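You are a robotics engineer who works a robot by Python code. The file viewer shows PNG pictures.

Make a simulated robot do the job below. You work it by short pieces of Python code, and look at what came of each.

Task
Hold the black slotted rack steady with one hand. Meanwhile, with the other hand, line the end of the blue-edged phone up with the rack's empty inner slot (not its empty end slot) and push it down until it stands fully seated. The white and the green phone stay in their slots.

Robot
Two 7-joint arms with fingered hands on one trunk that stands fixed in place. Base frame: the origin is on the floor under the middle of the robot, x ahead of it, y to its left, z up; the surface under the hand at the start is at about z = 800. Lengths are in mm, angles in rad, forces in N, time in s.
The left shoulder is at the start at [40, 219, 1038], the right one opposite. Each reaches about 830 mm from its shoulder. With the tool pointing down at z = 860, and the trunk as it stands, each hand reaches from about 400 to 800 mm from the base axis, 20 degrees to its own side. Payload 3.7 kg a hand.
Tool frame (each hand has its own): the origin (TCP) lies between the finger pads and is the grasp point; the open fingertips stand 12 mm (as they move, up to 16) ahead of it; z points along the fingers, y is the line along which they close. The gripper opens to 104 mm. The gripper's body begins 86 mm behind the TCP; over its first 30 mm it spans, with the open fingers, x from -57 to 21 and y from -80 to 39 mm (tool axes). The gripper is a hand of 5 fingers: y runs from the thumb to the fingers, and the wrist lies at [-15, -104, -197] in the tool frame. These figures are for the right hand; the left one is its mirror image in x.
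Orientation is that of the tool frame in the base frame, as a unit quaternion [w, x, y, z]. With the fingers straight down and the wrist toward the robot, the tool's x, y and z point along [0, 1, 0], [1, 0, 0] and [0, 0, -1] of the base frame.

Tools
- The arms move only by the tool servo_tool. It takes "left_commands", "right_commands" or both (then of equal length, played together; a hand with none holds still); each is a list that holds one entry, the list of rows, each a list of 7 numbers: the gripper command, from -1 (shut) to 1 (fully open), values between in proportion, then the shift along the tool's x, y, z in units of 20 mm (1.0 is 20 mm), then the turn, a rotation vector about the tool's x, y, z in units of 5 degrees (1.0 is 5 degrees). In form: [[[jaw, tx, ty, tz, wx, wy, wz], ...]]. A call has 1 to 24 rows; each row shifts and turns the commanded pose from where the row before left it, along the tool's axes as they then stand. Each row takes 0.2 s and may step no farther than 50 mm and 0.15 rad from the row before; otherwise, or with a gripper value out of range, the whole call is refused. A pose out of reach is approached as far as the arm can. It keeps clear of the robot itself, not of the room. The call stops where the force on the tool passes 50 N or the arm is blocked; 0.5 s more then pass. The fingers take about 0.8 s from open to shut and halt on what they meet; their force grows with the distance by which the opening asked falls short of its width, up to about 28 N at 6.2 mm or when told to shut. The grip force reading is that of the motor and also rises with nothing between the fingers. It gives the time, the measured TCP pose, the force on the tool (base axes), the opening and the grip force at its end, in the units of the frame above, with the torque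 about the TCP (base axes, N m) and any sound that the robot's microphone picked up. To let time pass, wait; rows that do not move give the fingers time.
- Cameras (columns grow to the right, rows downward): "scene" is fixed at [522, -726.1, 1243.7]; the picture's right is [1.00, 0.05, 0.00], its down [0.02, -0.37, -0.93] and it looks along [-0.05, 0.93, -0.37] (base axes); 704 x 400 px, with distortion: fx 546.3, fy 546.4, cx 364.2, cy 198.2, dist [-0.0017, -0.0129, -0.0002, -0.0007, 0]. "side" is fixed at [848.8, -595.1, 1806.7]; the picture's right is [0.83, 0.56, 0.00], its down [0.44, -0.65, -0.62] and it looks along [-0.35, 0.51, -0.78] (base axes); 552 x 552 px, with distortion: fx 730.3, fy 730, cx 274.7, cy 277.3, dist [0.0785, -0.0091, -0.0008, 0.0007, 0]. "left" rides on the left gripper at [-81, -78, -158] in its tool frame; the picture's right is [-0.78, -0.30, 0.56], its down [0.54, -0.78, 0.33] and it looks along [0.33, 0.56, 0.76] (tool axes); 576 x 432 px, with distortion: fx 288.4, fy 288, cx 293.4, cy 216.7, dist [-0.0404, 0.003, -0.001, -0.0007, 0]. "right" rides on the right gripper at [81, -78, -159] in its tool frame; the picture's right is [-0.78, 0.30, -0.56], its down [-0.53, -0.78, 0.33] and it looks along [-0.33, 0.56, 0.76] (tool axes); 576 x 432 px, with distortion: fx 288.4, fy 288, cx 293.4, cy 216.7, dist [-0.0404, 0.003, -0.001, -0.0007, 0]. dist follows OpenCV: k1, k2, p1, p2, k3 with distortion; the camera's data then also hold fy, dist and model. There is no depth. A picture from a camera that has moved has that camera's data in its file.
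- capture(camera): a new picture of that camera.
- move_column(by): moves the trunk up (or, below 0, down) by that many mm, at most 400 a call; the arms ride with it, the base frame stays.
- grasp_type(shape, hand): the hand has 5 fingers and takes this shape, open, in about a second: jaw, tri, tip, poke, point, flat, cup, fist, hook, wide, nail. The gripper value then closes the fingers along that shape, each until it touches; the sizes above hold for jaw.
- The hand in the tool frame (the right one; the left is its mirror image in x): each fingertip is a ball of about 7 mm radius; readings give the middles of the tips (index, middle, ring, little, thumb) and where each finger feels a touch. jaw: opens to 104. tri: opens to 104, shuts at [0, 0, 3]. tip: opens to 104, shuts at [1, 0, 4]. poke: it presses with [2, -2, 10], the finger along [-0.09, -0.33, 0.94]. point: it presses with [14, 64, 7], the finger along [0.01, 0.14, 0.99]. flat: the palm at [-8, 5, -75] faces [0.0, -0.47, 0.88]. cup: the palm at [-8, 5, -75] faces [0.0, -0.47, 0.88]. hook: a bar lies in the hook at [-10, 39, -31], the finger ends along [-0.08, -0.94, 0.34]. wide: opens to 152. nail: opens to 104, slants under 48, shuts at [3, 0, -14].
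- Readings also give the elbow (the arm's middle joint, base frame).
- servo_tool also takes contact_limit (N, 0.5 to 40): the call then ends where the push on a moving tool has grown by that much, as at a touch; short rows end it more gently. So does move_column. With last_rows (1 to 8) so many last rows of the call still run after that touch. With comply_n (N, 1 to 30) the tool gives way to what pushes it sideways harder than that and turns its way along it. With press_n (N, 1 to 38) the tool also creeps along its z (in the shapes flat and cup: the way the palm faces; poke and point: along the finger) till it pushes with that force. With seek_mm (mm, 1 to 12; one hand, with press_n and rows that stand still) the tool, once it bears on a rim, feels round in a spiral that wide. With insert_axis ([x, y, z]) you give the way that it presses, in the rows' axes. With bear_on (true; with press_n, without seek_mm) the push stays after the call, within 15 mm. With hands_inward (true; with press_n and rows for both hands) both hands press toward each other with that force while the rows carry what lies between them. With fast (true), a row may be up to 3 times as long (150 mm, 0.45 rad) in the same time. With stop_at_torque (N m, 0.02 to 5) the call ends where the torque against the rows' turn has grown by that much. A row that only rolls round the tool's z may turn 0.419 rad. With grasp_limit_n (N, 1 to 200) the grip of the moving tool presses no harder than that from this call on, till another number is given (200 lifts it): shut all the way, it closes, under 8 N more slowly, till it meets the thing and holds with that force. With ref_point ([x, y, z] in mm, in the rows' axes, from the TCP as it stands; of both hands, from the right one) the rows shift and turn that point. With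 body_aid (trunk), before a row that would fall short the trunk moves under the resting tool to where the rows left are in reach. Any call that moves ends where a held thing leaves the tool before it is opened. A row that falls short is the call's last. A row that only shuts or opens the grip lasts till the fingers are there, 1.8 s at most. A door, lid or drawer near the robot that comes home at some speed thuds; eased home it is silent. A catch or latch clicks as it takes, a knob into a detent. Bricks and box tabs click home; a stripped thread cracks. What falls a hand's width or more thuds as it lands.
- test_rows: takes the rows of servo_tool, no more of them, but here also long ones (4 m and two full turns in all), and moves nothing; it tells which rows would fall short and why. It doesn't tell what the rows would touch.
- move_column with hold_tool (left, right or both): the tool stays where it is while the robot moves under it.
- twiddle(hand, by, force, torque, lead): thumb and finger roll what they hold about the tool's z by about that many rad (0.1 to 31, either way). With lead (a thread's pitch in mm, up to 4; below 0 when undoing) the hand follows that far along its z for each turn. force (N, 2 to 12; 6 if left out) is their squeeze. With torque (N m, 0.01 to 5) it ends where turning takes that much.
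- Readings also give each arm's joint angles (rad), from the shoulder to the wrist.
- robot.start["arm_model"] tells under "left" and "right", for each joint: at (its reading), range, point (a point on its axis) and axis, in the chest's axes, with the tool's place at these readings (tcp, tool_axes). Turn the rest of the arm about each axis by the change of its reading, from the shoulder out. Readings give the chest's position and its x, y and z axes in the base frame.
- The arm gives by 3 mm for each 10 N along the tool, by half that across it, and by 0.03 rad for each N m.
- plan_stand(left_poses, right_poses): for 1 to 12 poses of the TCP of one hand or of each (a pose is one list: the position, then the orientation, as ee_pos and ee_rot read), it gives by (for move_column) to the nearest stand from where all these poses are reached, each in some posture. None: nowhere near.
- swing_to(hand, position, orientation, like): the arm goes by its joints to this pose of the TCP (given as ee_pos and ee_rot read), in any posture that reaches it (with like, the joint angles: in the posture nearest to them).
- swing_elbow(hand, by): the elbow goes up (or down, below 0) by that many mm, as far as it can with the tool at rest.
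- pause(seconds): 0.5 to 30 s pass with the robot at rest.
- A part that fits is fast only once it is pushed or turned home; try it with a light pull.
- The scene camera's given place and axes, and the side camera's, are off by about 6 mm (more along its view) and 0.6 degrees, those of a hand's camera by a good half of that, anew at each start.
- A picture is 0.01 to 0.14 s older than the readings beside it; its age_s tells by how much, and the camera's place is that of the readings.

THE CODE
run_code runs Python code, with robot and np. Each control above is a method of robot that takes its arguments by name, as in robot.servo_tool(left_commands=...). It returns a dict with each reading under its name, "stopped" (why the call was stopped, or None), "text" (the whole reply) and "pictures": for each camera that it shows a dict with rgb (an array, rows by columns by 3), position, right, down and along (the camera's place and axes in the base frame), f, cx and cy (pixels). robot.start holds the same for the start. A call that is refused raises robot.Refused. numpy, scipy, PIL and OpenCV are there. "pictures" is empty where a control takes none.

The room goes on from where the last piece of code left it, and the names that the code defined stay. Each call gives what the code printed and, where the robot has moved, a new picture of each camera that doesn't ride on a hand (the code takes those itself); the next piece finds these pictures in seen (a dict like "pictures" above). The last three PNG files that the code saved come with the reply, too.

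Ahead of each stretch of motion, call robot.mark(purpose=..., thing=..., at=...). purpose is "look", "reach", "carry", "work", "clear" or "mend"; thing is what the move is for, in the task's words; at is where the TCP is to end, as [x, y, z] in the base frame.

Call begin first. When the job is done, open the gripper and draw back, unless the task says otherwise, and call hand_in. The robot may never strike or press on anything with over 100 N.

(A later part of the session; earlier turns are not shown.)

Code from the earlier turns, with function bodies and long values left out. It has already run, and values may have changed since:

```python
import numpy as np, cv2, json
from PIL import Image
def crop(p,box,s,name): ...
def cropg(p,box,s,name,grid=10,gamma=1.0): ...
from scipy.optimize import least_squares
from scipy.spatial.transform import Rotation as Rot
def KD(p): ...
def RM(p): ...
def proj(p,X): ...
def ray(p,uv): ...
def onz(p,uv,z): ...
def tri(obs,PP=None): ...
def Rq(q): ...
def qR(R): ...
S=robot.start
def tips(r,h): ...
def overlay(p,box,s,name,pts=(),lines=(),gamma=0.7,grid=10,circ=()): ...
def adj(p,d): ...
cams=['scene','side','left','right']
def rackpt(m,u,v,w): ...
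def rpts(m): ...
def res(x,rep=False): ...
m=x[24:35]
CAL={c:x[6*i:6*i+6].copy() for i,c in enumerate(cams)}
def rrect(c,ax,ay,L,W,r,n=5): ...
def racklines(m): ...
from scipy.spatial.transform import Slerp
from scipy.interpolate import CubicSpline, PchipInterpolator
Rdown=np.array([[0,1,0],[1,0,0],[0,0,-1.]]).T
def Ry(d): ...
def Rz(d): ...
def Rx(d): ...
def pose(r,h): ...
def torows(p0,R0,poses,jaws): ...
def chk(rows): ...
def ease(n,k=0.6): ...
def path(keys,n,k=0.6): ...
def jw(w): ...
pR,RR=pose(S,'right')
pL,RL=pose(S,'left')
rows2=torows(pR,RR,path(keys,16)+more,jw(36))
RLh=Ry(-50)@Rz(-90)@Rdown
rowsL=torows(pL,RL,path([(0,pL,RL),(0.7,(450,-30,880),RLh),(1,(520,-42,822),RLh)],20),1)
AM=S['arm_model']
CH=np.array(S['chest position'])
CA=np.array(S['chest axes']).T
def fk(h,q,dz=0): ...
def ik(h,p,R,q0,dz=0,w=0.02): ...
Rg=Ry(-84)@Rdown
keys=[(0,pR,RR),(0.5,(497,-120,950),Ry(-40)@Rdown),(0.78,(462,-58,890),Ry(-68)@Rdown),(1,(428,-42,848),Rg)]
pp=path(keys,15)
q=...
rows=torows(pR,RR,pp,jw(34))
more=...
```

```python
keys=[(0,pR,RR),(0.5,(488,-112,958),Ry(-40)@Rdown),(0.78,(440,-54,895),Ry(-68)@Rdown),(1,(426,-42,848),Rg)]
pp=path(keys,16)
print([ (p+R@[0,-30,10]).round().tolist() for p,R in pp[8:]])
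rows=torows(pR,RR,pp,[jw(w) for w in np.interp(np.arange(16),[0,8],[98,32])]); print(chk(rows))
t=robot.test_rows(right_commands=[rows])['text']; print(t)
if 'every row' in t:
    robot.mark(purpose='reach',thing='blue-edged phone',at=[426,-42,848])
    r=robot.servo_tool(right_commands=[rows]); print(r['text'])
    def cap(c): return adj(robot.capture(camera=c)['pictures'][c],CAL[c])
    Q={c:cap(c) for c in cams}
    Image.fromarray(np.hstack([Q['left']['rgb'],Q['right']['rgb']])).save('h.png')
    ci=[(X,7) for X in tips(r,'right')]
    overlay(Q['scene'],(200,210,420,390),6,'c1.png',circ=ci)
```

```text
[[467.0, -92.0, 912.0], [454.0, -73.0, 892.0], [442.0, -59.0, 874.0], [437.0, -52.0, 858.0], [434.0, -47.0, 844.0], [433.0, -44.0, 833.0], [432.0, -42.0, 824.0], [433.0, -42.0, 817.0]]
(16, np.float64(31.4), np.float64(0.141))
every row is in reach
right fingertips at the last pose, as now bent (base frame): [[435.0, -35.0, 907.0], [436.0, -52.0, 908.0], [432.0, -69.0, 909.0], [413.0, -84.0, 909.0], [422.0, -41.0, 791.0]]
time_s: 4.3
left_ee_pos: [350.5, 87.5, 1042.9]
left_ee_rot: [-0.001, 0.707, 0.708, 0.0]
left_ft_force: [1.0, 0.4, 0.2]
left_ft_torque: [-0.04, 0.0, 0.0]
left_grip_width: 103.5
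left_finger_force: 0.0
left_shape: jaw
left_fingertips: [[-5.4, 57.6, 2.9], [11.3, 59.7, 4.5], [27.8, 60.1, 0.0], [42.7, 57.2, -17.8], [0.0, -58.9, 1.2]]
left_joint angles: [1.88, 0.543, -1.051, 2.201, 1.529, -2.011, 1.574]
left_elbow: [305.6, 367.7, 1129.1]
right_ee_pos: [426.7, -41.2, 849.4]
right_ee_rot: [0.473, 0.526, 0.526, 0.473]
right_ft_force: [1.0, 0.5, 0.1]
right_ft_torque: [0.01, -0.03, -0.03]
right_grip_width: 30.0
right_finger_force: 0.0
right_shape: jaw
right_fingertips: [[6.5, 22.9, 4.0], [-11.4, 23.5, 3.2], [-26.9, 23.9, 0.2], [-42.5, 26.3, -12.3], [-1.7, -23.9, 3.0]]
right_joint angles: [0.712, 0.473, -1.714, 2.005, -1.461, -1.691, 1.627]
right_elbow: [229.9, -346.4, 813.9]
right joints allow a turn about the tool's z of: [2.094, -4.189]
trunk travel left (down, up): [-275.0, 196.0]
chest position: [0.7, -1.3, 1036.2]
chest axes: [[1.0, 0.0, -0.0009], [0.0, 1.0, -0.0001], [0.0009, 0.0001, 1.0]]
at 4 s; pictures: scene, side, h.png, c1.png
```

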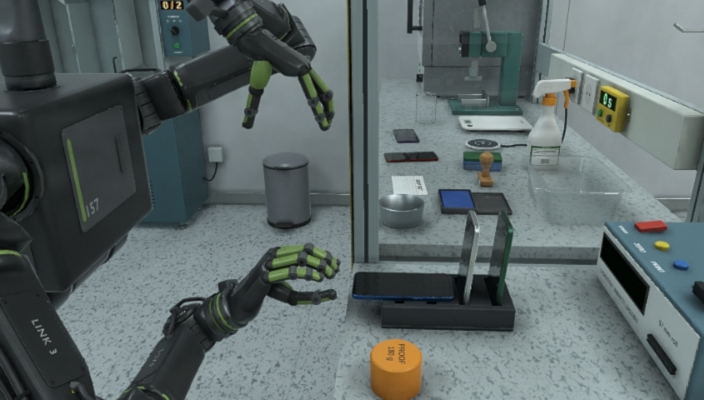

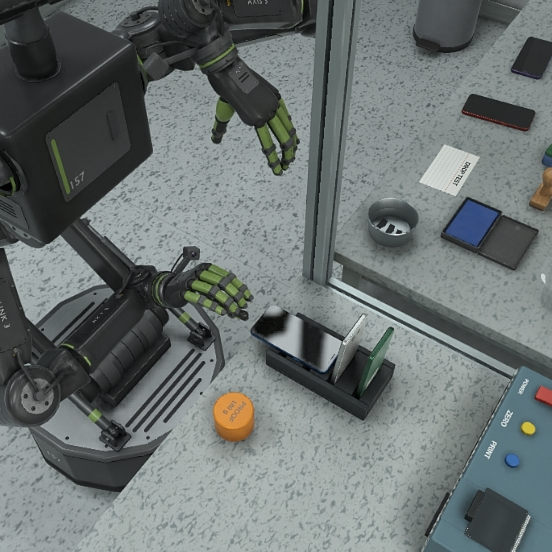

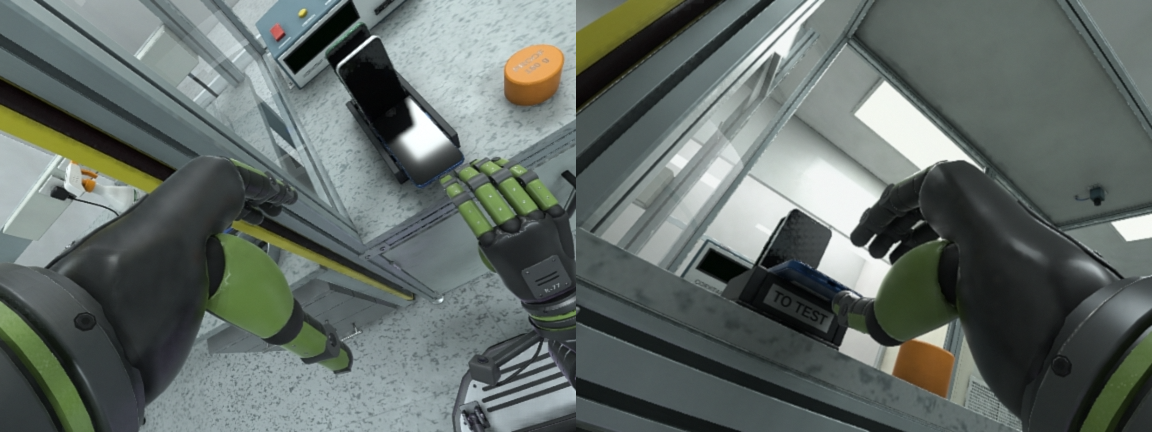

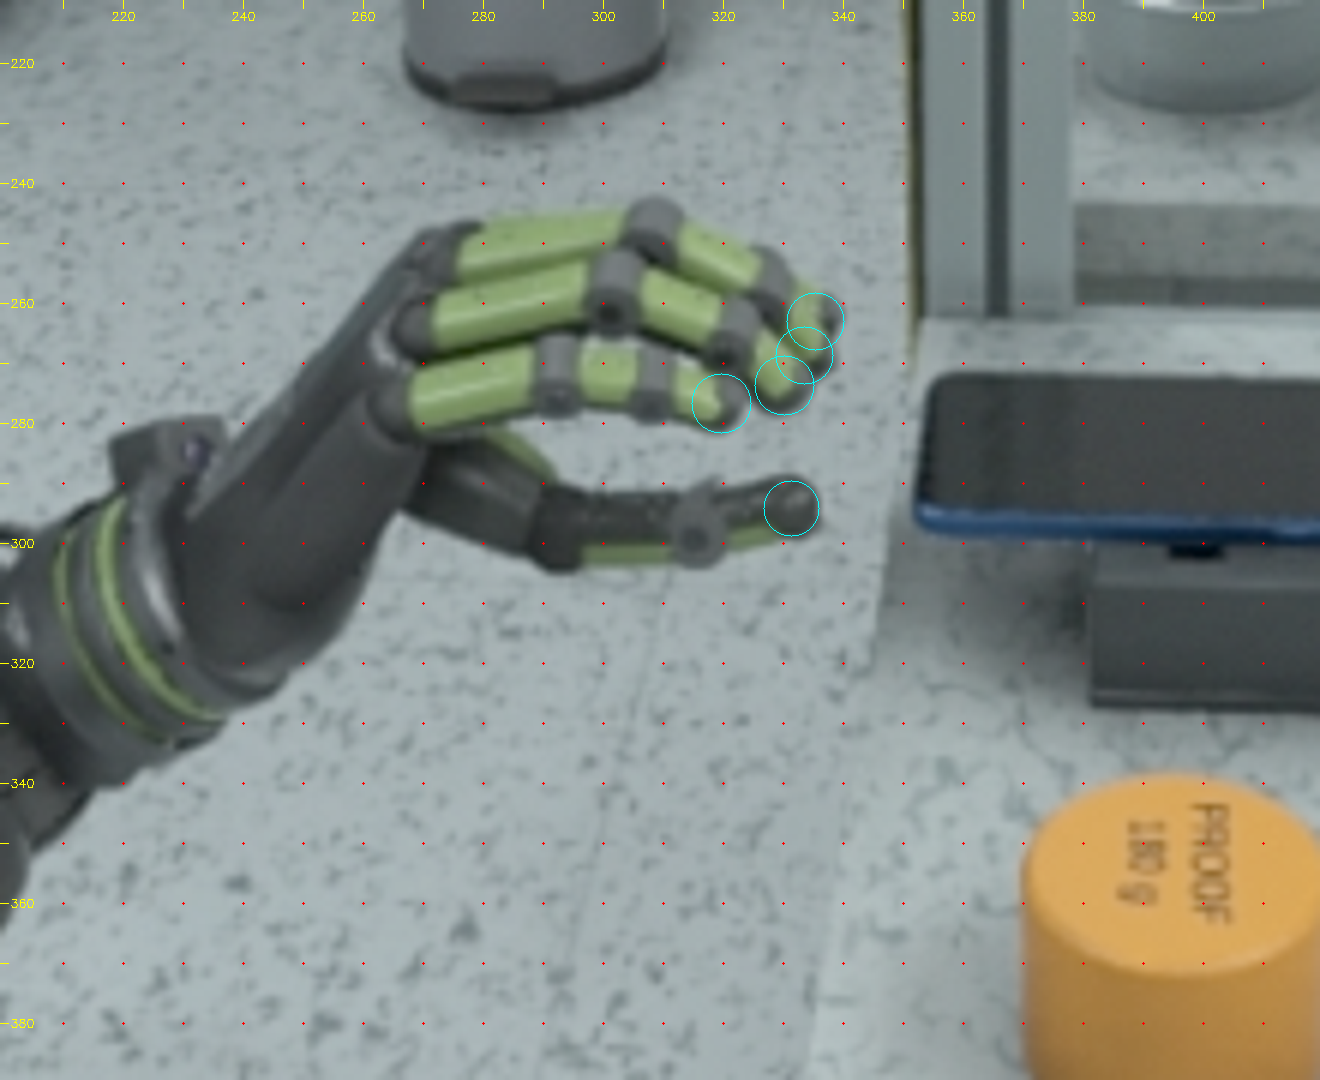

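```python
ph=[rrect([528.7,-42,z],[1,0,0],[0,1,0],140.5,65,8) for z in (837,845)]
a=overlay(Q['right'],(130,195,330,375),6,'c1.png',lines=ph+racklines(m)[:2]+[[(447,-150,803),(447,60,803)]],circ=ci,grid=0,gamma=0.5)
a=overlay(Q['left'],(380,110,540,240),6,'c2.png',lines=ph,circ=ci,grid=0)
a=overlay(Q['side'],(190,260,370,390),6,'c3.png',lines=ph,circ=ci,grid=0)
```

```text
at 4 s; pictures: c1.png, c2.png, c3.png
```

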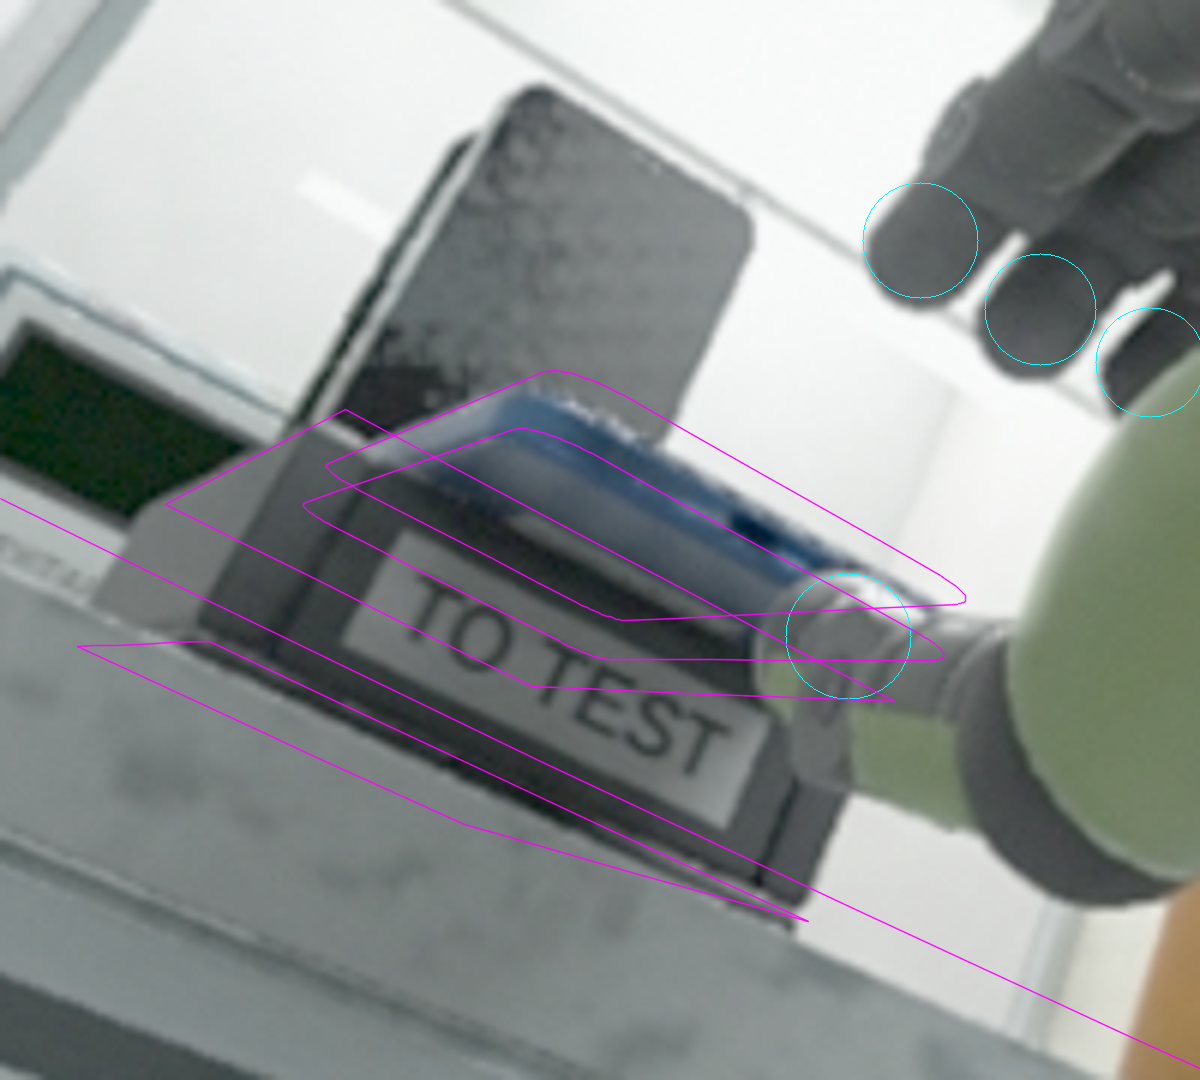

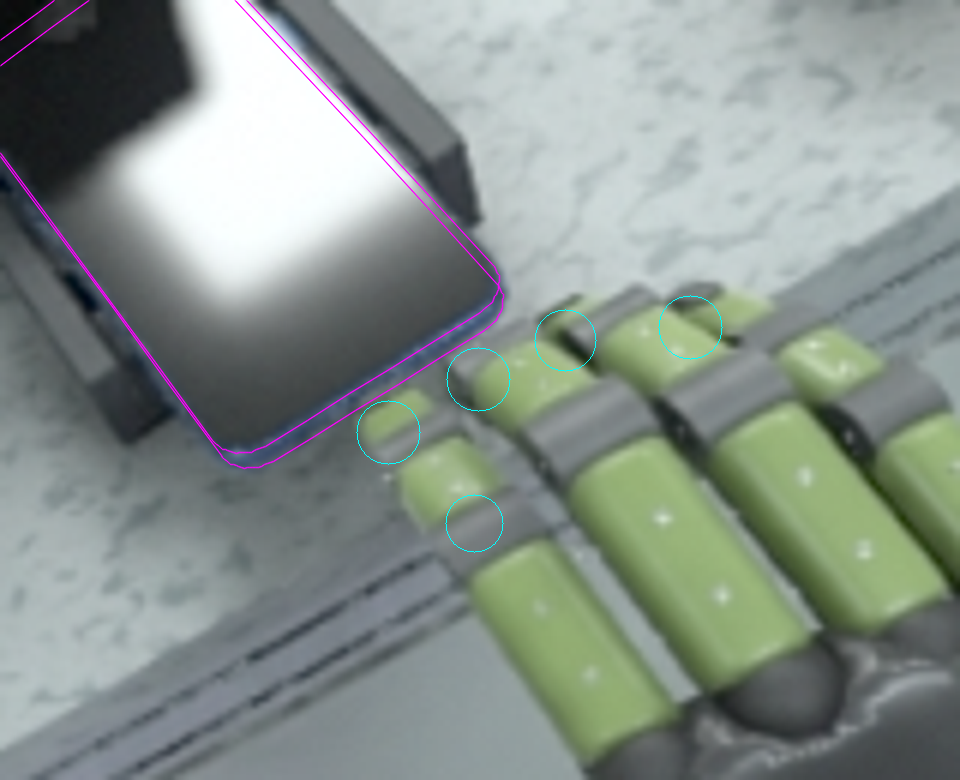

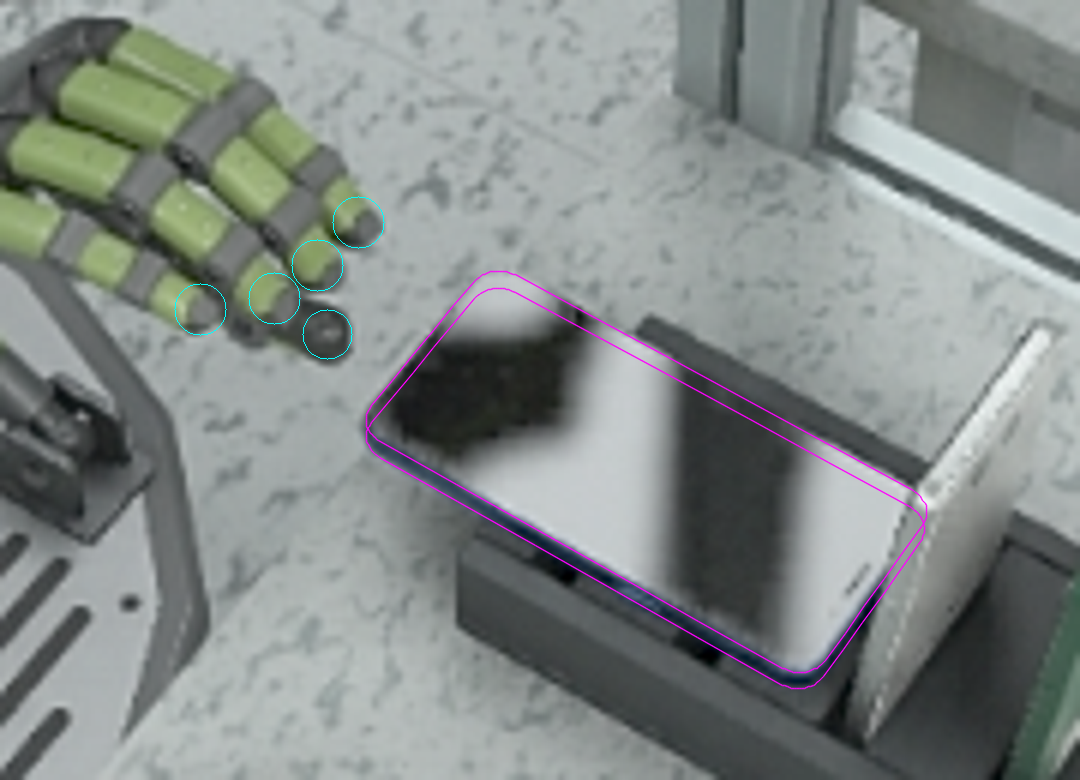

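```python
r1=r; Q1=Q
p0,R0=pose(r,'right')
Rg2=Ry(-87)@Rdown
pp=path([(0,p0,R0),(0.35,(447,-40.5,845.8),Ry(-85.5)@Rdown),(1,(483.5,-40,845),Rg2)],6,0.3)
robot.mark(purpose='reach',thing='blue-edged phone',at=[483.5,-40,838.7])
r=robot.servo_tool(right_commands=[torows(p0,R0,pp,jw(32))],contact_limit=5)
print(r['stopped'],r['right_ee_pos'],r['right_ft_force'])
if r['stopped'] is None:
    p0,R0=pose(r,'right')
    pp=[(np.array([483.5,-40,z]),Rg2) for z in (842,839.5,838.7,838.7,838.7,838.7)]
    r=robot.servo_tool(right_commands=[torows(p0,R0,pp,[jw(26),jw(20),jw(14),jw(8),-1,-1])])
print(r['text'])
Q={c:cap(c) for c in cams}
ci=[(X,7) for X in tips(r,'right')]
overlay(Q['scene'],(280,210,500,350),6,'c1.png',circ=ci)
overlay(Q['right'],(130,175,370,375),5,'c2.png',circ=ci,gamma=0.5)
overlay(Q['left'],(340,70,520,220),6,'c3.png',circ=ci)
```

```text
None [483.3, -41.5, 845.9] [-0.9, 0.3, -0.9]
time_s: 9.5
left_ee_pos: [350.6, 87.5, 1042.8]
left_ee_rot: [-0.001, 0.707, 0.708, 0.0]
left_ft_force: [0.3, -0.1, 0.0]
left_mean force: [-0.11, 0.01, -0.16]
left_ft_torque: [0.02, 0.0, 0.02]
left_grip_width: 103.5
left_finger_force: 0.0
left_shape: jaw
left_fingertips: [[-5.4, 57.6, 2.9], [11.3, 59.7, 4.5], [27.8, 60.1, 0.0], [42.7, 57.2, -17.8], [0.0, -58.9, 1.2]]
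left_joint angles: [1.88, 0.543, -1.051, 2.203, 1.529, -2.011, 1.574]
left_elbow: [305.6, 367.7, 1129.1]
right_ee_pos: [483.2, -38.8, 840.0]
right_ee_rot: [0.487, 0.512, 0.513, 0.487]
right_ft_force: [-0.3, -0.2, 0.2]
right_mean force: [-0.09, -0.48, 0.6]
right_ft_torque: [-0.04, -0.05, 0.02]
right_grip_width: 8.9
right_finger_force: 27.6
right_shape: jaw
right_fingertips: [[6.6, 9.6, 2.9], [-10.3, 11.2, 3.3], [-28.0, 10.3, 0.4], [-42.7, 10.3, -11.7], [0.8, -6.8, 1.6]]
right_touch: [[7.7, 6.4, 3.9], [-9.6, 5.8, 2.7], [-26.6, 5.7, 1.4], -, [0.7, -1.8, 0.5]]
right_joint angles: [0.754, 0.436, -1.651, 1.792, -1.435, -1.614, 1.792]
right_elbow: [241.4, -335.1, 819.1]
right joints allow a turn about the tool's z of: [1.92, -4.014]
trunk travel left (down, up): [-275.0, 196.0]
chest position: [0.8, -1.2, 1036.2]
chest axes: [[1.0, 0.0, -0.0011], [0.0, 1.0, -0.0002], [0.0011, 0.0002, 1.0]]
at 10 s; pictures: scene, side, c1.png, c2.png, c3.png
```

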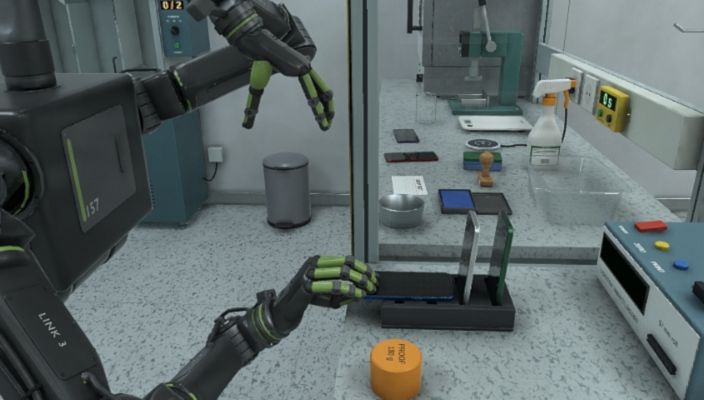

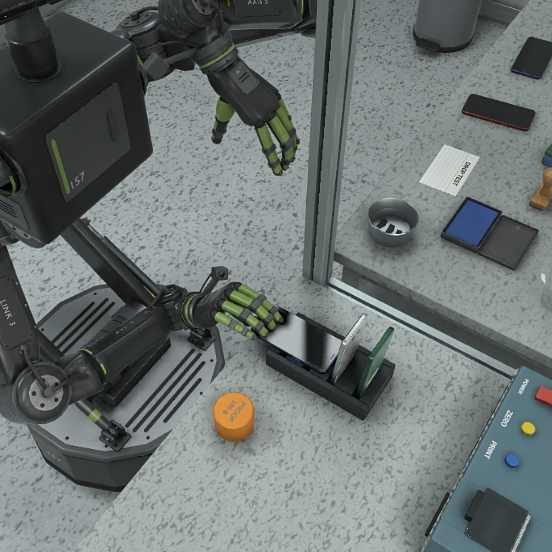

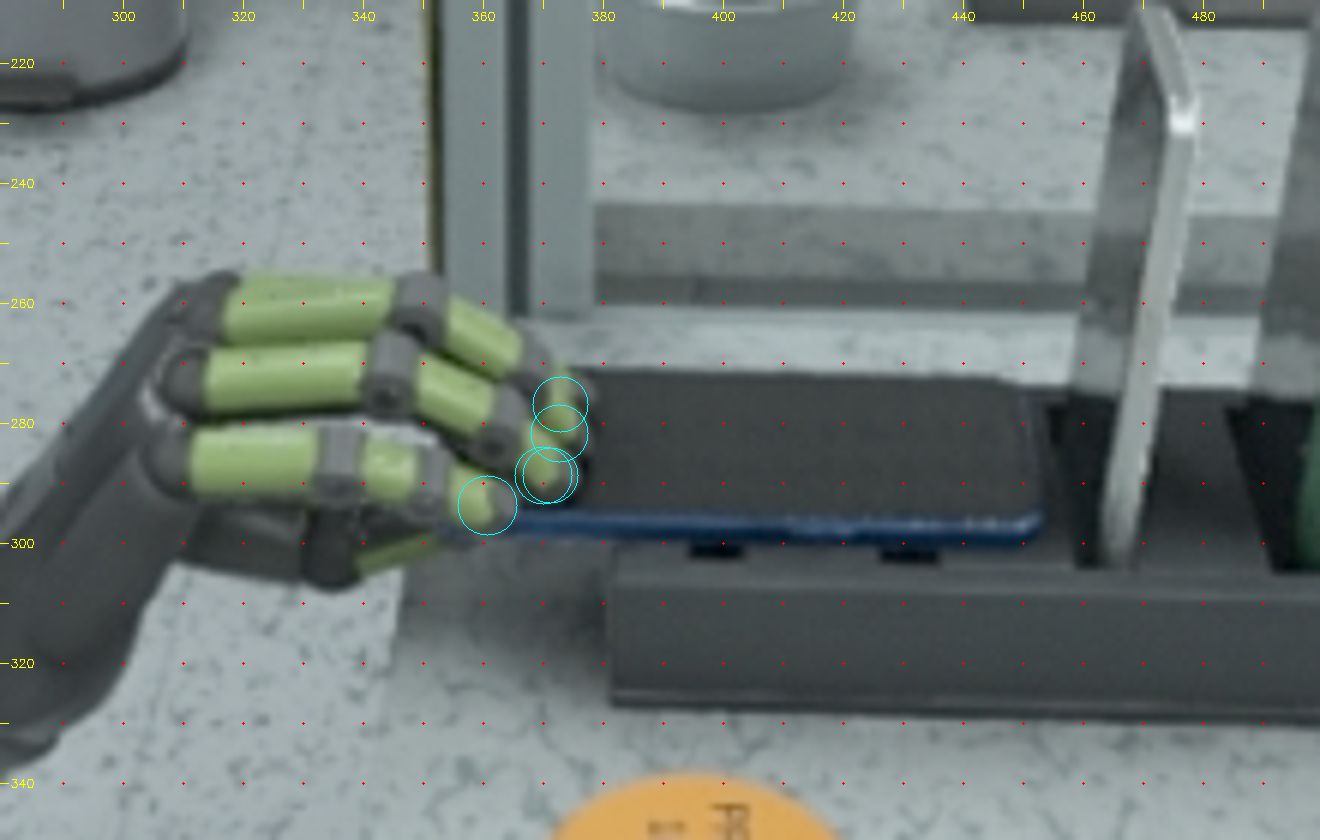

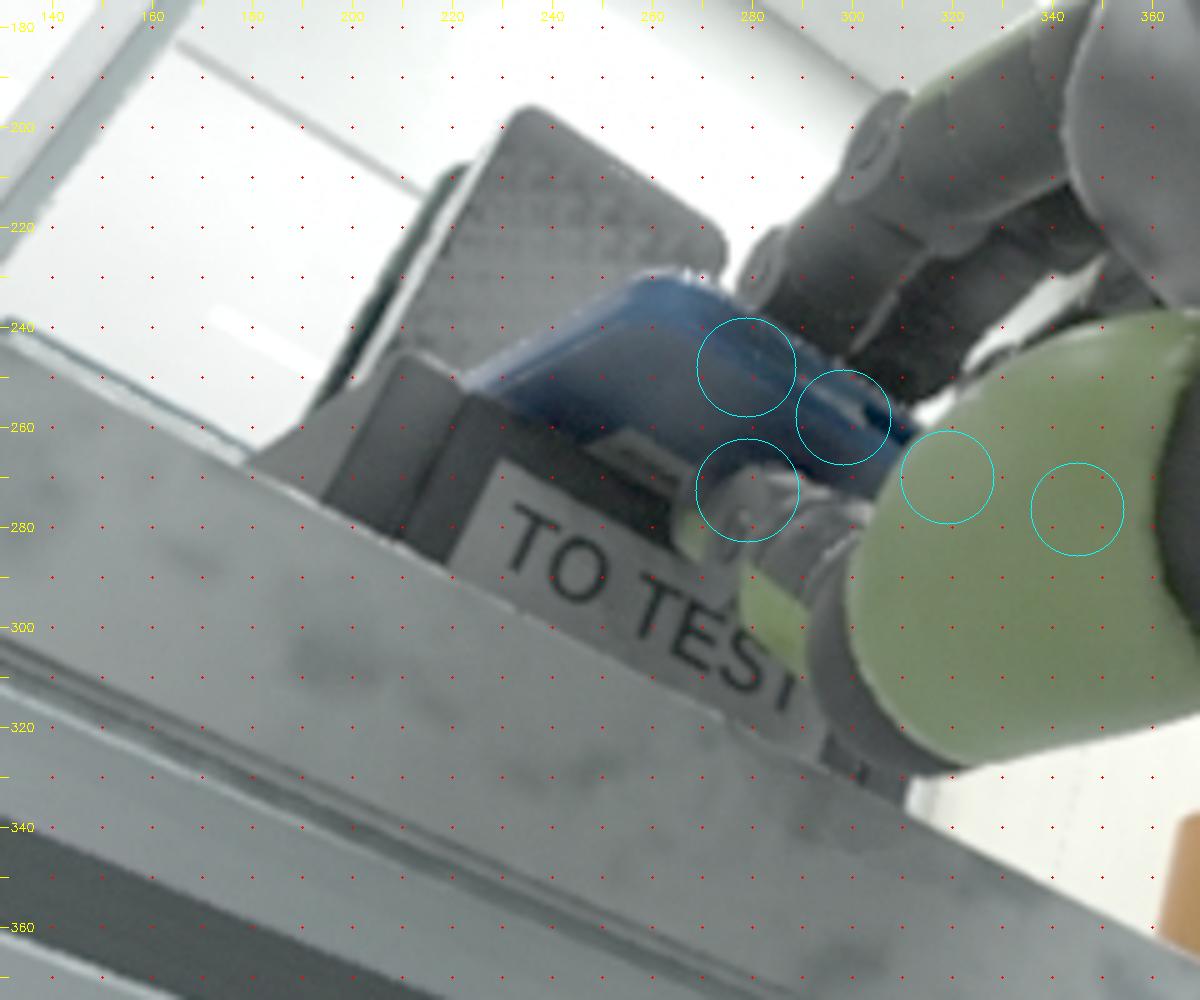

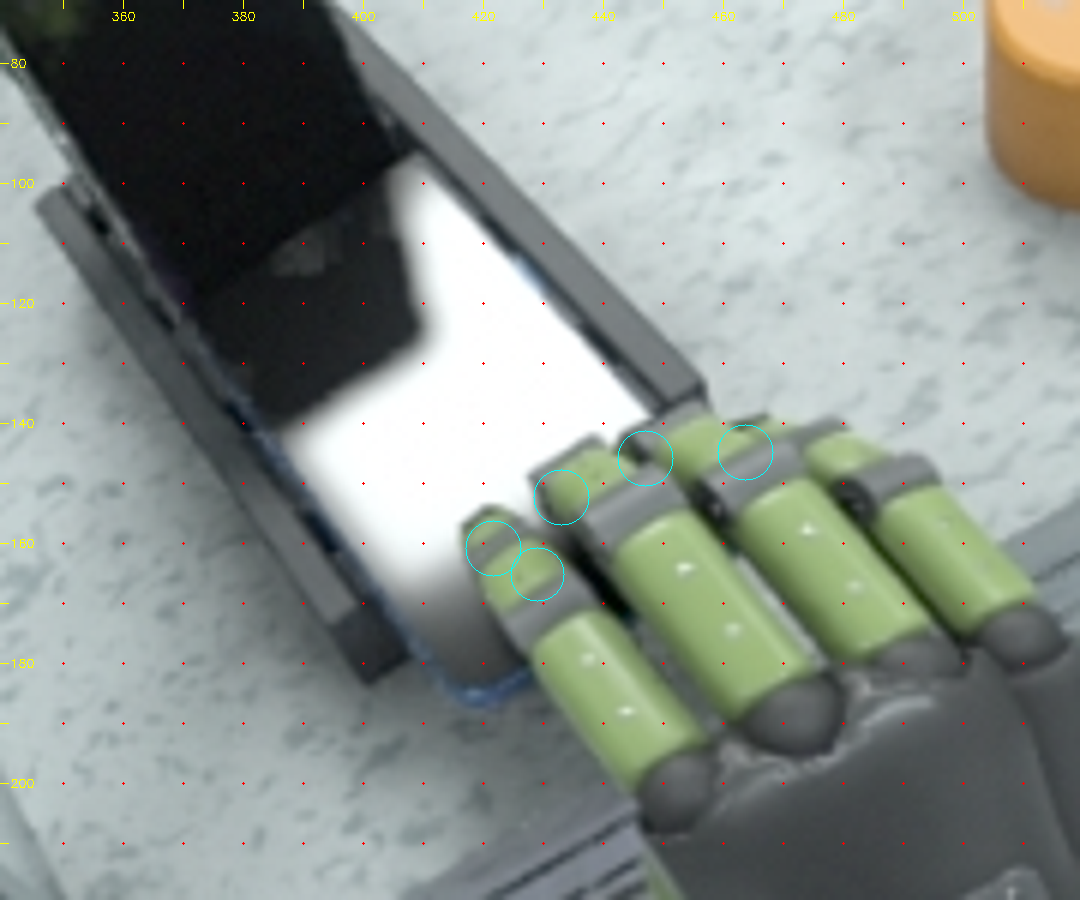

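```python
r2=r;Q2=Q
def spheres(h,p,R,w,elbow):
    s=[]
    o=w/2+7
    for x in (6,-11,-28,-45):
        s+=[((x,o,3 if x>-40 else -15),8),((x,20+0.72*o,-35),10),((x,30,-85),12)]
    s+=[((0,-o,2),8),((0,-18-0.6*o,-18),9),((0,-36-0.15*o,-55),14),((-17,-10,-100),38),((-15,-50,-125),40),((-15,-70,-152),42),((-15,-104,-197),52),((81,-78,-165),26),((45,-80,-170),15)]
    C=np.array([a for a,b in s],float); rad=[b for a,b in s]
    if h=='left': C[:,0]*=-1
    C=p+C@R.T; wr=C[-3]
    for t in np.linspace(0.15,1,7): C=np.vstack([C,wr+(elbow-wr)*t]); rad.append(50)
    return C,np.array(rad,float)
def boxd(C,rad,lo,hi):
    d=np.maximum(np.maximum(np.array(lo)-C,C-np.array(hi)),0); return (np.linalg.norm(d,axis=1)-rad).min()
def sim(r,PLs,PRs,wL,wR):
    qL=np.array(r['left_joint angles']);qR=np.array(r['right_joint angles'])
    for (a,A),(b,B) in zip(PLs,PRs):
        qL,e1,_,ptL=ik('left',a,A,qL);qR,e2,_,ptR=ik('right',b,B,qR)
        CL,rl=spheres('left',a,A,wL,ptL[3]);CR,rr=spheres('right',b,B,wR,ptR[3])
        D=np.linalg.norm(CL[:,None]-CR[None],axis=2)-rl[:,None]-rr[None]; i,j=np.unravel_index(D.argmin(),D.shape)
        print(a.round(),b.round(),'tip',(b+B@[-3,6,116]).round(),'arms %.0f (%d,%d) post %.0f %.0f table %.0f err %.0f %.0f'%(D.min(),i,j,boxd(CL,rl,(445,95,0),(1200,140,2000)),boxd(CR,rr,(445,95,0),(1200,140,2000)),boxd(CL,rl,(445,-600,0),(1200,140,801)),e1,e2),qL[[3,5]].round(2),qR[[3,5]].round(2))
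pR,RR=pose(r,'right'); pL,RL=pose(r,'left')
tipT=np.array([-3,6,116.])
def rposes(u):
    ang=PchipInterpolator([0,0.15,0.3,0.6,0.85,1],[-87,-86,-74,-40,-11,-1])(u)
    t0=pR+RR@tipT
    tp=PchipInterpolator([0,0.15,0.3,0.6,1],[t0,[594,-42,860],[586,-44,872],[578,-46,872],[568,-42,858]])(u)
    R=Ry(float(ang))@Rdown; return tp-R@tipT,R
N=24
uR=np.clip(np.arange(1,N+1)/20,0,1); uR=0.6*uR+0.4*(3*uR**2-2*uR**3)
PRs=[rposes(u) for u in uR]
RLh=Ry(-50)@Rz(-90)@Rdown
sl=Slerp([0,1],Rot.from_matrix(np.array([RL,RLh])))
Rm=lambda t:sl(t).as_matrix()
keysL=[(0,pL,RL),(0.4,(352,135,985),Rm(0.4)),(0.65,(378,95,915),Rm(0.75)),(0.85,(425,15,882),Rm(0.97)),(1,(462,-32,868),RLh)]
PLs=path(keysL,N,0.2)
sim(r,PLs,PRs,125,9)
rowsL=torows(pL,RL,PLs,0.65);rowsR=torows(pR,RR,PRs,-1);print(chk(rowsL),chk(rowsR))
print(robot.test_rows(left_commands=[rowsL],right_commands=[rowsR])['text'])
```

```text
[ 351.   97. 1040.] [482. -39. 845.] tip [598. -42. 845.] arms 180 (0,2) post 13 116 table 231 err 0 0 [ 2.24 -1.99] [ 1.81 -1.61]
[ 351.  105. 1037.] [481. -39. 851.] tip [597. -42. 851.] arms 177 (0,2) post 12 117 table 229 err 0 0 [ 2.28 -1.97] [ 1.83 -1.61]
[ 351.  113. 1033.] [479. -39. 857.] tip [595. -42. 856.] arms 173 (0,2) post 11 118 table 227 err 0 0 [ 2.31 -1.95] [ 1.86 -1.6 ]
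[ 351.  119. 1028.] [477. -39. 864.] tip [593. -42. 861.] arms 167 (0,2) post 11 118 table 223 err 0 0 [ 2.35 -1.92] [ 1.9 -1.6]
[ 351.  125. 1022.] [475. -40. 876.] tip [591. -43. 867.] arms 154 (0,2) post 11 119 table 219 err 0 0 [ 2.39 -1.89] [ 1.98 -1.59]
[ 351.  129. 1016.] [473. -41. 891.] tip [588. -44. 871.] arms 138 (0,2) post 10 120 table 214 err 0 0 [ 2.43 -1.86] [ 2.09 -1.58]
[ 351.  132. 1008.] [473. -41. 902.] tip [585. -44. 872.] arms 126 (0,2) post 10 120 table 208 err 0 0 [ 2.46 -1.82] [ 2.17 -1.59]
[ 351.  134. 1001.] [475. -42. 914.] tip [583. -45. 872.] arms 115 (12,19) post 10 121 table 201 err 0 0 [ 2.5  -1.78] [ 2.25 -1.62]
[352. 135. 992.] [479. -42. 927.] tip [582. -45. 872.] arms 101 (0,19) post 11 121 table 194 err 4 0 [ 2.51 -1.71] [ 2.29 -1.66]
[352. 135. 983.] [485. -43. 939.] tip [580. -46. 872.] arms 71 (1,19) post 12 120 table 186 err 11 0 [ 2.51 -1.61] [ 2.31 -1.72]
[354. 132. 972.] [493. -43. 950.] tip [579. -46. 872.] arms 31 (2,19) post 13 110 table 176 err 18 0 [ 2.51 -1.46] [ 2.29 -1.77]
[358. 126. 958.] [502. -43. 960.] tip [578. -46. 872.] arms 10 (2,19) post 13 94 table 162 err 23 0 [ 2.51 -1.3 ] [ 2.23 -1.82]
[363. 118. 944.] [512. -43. 968.] tip [576. -46. 871.] arms 29 (5,19) post 15 76 table 148 err 26 0 [ 2.51 -1.15] [ 2.14 -1.86]
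[369. 109. 930.] [523. -43. 974.] tip [575. -46. 870.] arms 48 (11,19) post 25 56 table 133 err 26 0 [ 2.51 -1.04] [ 2.03 -1.9 ]
[376.  98. 918.] [533. -42. 977.] tip [573. -45. 868.] arms 74 (11,19) post 40 40 table 120 err 24 0 [ 2.51 -0.96] [ 1.91 -1.92]
[383.  86. 909.] [542. -42. 978.] tip [572. -45. 866.] arms 95 (10,14) post 56 31 table 110 err 19 0 [ 2.51 -0.92] [ 1.81 -1.94]
[393.  69. 901.] [548. -41. 978.] tip [571. -44. 864.] arms 93 (10,14) post 60 29 table 99 err 10 0 [ 2.51 -0.92] [ 1.72 -1.94]
[404.  49. 893.] [553. -40. 977.] tip [570. -43. 862.] arms 91 (9,13) post 44 28 table 88 err 0 0 [ 2.5  -0.93] [ 1.65 -1.95]
[415.  30. 887.] [557. -40. 975.] tip [569. -43. 860.] arms 90 (9,13) post 28 28 table 78 err 0 0 [ 2.44 -0.89] [ 1.6  -1.95]
[425.  14. 882.] [560. -39. 974.] tip [568. -42. 858.] arms 93 (9,13) post 16 27 table 70 err 0 0 [ 2.38 -0.84] [ 1.55 -1.95]
[435.   1. 877.] [560. -39. 974.] tip [568. -42. 858.] arms 92 (9,13) post 19 27 table 63 err 0 0 [ 2.33 -0.83] [ 1.55 -1.95]
[444. -11. 874.] [560. -39. 974.] tip [568. -42. 858.] arms 91 (11,23) post 29 27 table 59 err 0 0 [ 2.28 -0.81] [ 1.55 -1.95]
[453. -22. 870.] [560. -39. 974.] tip [568. -42. 858.] arms 87 (11,24) post 40 27 table 55 err 0 0 [ 2.23 -0.79] [ 1.55 -1.95]
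[462. -32. 868.] [560. -39. 974.] tip [568. -42. 858.] arms 83 (11,24) post 49 27 table 52 err 0 0 [ 2.18 -0.77] [ 1.55 -1.95]
(24, np.float64(23.5), np.float64(0.112)) (24, np.float64(15.2), np.float64(0.126))
left hand would fall short: row 9, 10, 11, 12, 13, 14 (row 9: joint 4 at its end (1 is at the shoulder); short by 6.0 mm and 0.035 rad; another posture of the arm reaches the last pose; with body_aid the robot looks for a place from which the rows are in reach)
left fingertips at the last pose, as now bent (base frame): [[459.0, -90.0, 864.0], [471.0, -91.0, 877.0], [478.0, -92.0, 892.0], [473.0, -89.0, 916.0], [462.0, 27.0, 869.0]]
right fingertips at the last pose, as now bent (base frame): [[570.0, -31.0, 970.0], [571.0, -48.0, 970.0], [569.0, -66.0, 973.0], [569.0, -81.0, 985.0], [552.0, -37.0, 972.0]]
at 10 s; pictures: scene, side
```

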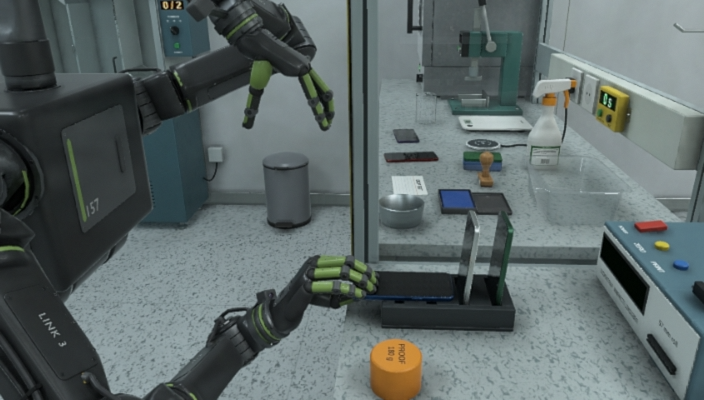

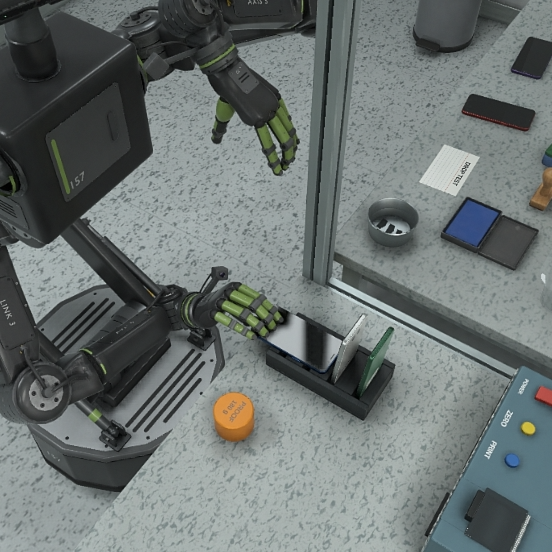

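```python
def rposes(u):
    ang=PchipInterpolator([0,0.14,0.28,0.6,0.85,1],[-87,-85,-73,-39,-12,-1])(u)
    t0=pR+RR@tipT
    tp=PchipInterpolator([0,0.14,0.28,0.6,0.8,1],[t0,[594,-43,860],[586,-55,872],[578,-85,872],[573,-78,867],[568,-42,858]])(u)
    R=Ry(float(ang))@Rdown; return tp-R@tipT,R
N=24
uR=np.clip(np.arange(1,N+1)/18,0,1); uR=0.6*uR+0.4*(3*uR**2-2*uR**3)
PRs=[rposes(u) for u in uR]
keysL=[(0,pL,RL),(0.5,(385,25,945),Rm(0.5)),(1,(462,-38,868),RLh)]
PLs=[(pL,RL)]*9+path(keysL,15,0.3)
sim(r,PLs,PRs,104,9)
rowsL=torows(pL,RL,PLs,1);rowsR=torows(pR,RR,PRs,-1);print(chk(rowsL),chk(rowsR))
print(robot.test_rows(left_commands=[rowsL],right_commands=[rowsR])['text'])
```

```text
[ 351.   88. 1043.] [482. -39. 847.] tip [598. -42. 846.] arms 176 (0,2) post 22 116 table 233 err 0 0 [ 2.2  -2.01] [ 1.82 -1.61]
[ 351.   88. 1043.] [480. -39. 854.] tip [597. -42. 853.] arms 169 (0,2) post 22 118 table 233 err 0 0 [ 2.2  -2.01] [ 1.85 -1.6 ]
[ 351.   88. 1043.] [478. -40. 862.] tip [594. -43. 859.] arms 162 (0,2) post 22 119 table 233 err 0 0 [ 2.2  -2.01] [ 1.9 -1.6]
[ 351.   88. 1043.] [476. -42. 874.] tip [592. -45. 865.] arms 152 (0,2) post 22 121 table 233 err 0 0 [ 2.2  -2.01] [ 1.98 -1.59]
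[ 351.   88. 1043.] [474. -48. 891.] tip [588. -51. 871.] arms 140 (0,2) post 22 127 table 233 err 0 0 [ 2.2  -2.01] [ 2.11 -1.58]
[ 351.   88. 1043.] [474. -54. 905.] tip [585. -57. 872.] arms 132 (0,2) post 22 133 table 233 err 0 0 [ 2.2  -2.01] [ 2.21 -1.59]
[ 351.   88. 1043.] [476. -62. 917.] tip [583. -65. 872.] arms 106 (12,19) post 22 141 table 233 err 0 0 [ 2.2  -2.01] [ 2.3  -1.61]
[ 351.   88. 1043.] [481. -70. 930.] tip [582. -73. 872.] arms 82 (12,19) post 22 142 table 233 err 0 0 [ 2.2  -2.01] [ 2.35 -1.64]
[ 351.   88. 1043.] [488. -77. 942.] tip [580. -80. 872.] arms 66 (12,19) post 22 136 table 233 err 0 0 [ 2.2  -2.01] [ 2.37 -1.69]
[ 352.   81. 1032.] [496. -81. 953.] tip [579. -84. 872.] arms 58 (13,19) post 18 126 table 224 err 0 0 [ 2.24 -1.98] [ 2.34 -1.73]
[ 355.   74. 1020.] [505. -82. 963.] tip [577. -85. 872.] arms 46 (15,19) post 15 112 table 214 err 0 0 [ 2.28 -1.94] [ 2.27 -1.77]
[ 358.   66. 1007.] [516. -80. 970.] tip [576. -83. 870.] arms 8 (2,19) post 11 95 table 202 err 0 0 [ 2.31 -1.9 ] [ 2.17 -1.81]
[363.  58. 993.] [527. -77. 974.] tip [574. -80. 868.] arms 2 (2,19) post 16 78 table 190 err 0 0 [ 2.35 -1.86] [ 2.05 -1.85]
[368.  49. 979.] [537. -74. 977.] tip [573. -77. 866.] arms 29 (5,19) post 29 66 table 177 err 0 0 [ 2.37 -1.8 ] [ 1.92 -1.87]
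[374.  39. 965.] [545. -67. 977.] tip [571. -70. 864.] arms 44 (11,19) post 47 55 table 164 err 0 0 [ 2.39 -1.74] [ 1.81 -1.89]
[381.  30. 952.] [551. -58. 977.] tip [570. -61. 862.] arms 62 (11,19) post 65 46 table 150 err 0 0 [ 2.4  -1.67] [ 1.71 -1.89]
[389.  20. 938.] [556. -48. 975.] tip [569. -51. 860.] arms 67 (10,14) post 84 36 table 136 err 0 0 [ 2.41 -1.59] [ 1.63 -1.9 ]
[398.  11. 926.] [560. -39. 974.] tip [568. -42. 858.] arms 65 (10,14) post 79 27 table 122 err 0 0 [ 2.4 -1.5] [ 1.55 -1.9 ]
[408.   1. 914.] [560. -39. 974.] tip [568. -42. 858.] arms 66 (10,14) post 67 27 table 109 err 0 0 [ 2.38 -1.4 ] [ 1.55 -1.9 ]
[419.  -8. 902.] [560. -39. 974.] tip [568. -42. 858.] arms 68 (9,13) post 58 27 table 95 err 0 0 [ 2.34 -1.3 ] [ 1.55 -1.9 ]
[430. -16. 892.] [560. -39. 974.] tip [568. -42. 858.] arms 72 (9,13) post 53 27 table 80 err 0 0 [ 2.31 -1.19] [ 1.55 -1.9 ]
[441. -24. 883.] [560. -39. 974.] tip [568. -42. 858.] arms 79 (9,13) post 54 27 table 69 err 0 0 [ 2.26 -1.09] [ 1.55 -1.9 ]
[452. -32. 875.] [560. -39. 974.] tip [568. -42. 858.] arms 86 (9,12) post 60 27 table 61 err 0 0 [ 2.21 -0.99] [ 1.55 -1.9 ]
[462. -38. 868.] [560. -39. 974.] tip [568. -42. 858.] arms 92 (9,12) post 66 27 table 52 err 0 0 [ 2.17 -0.9 ] [ 1.55 -1.9 ]
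(24, np.float64(18.3), np.float64(0.134)) (24, np.float64(18.2), np.float64(0.128))
every row is in reach
left fingertips at the last pose, as now bent (base frame): [[459.0, -96.0, 864.0], [470.0, -97.0, 877.0], [478.0, -98.0, 892.0], [473.0, -95.0, 916.0], [462.0, 21.0, 869.0]]
right fingertips at the last pose, as now bent (base frame): [[569.0, -31.0, 970.0], [570.0, -48.0, 970.0], [569.0, -66.0, 973.0], [569.0, -81.0, 985.0], [552.0, -37.0, 971.0]]
at 10 s; pictures: scene, side
```

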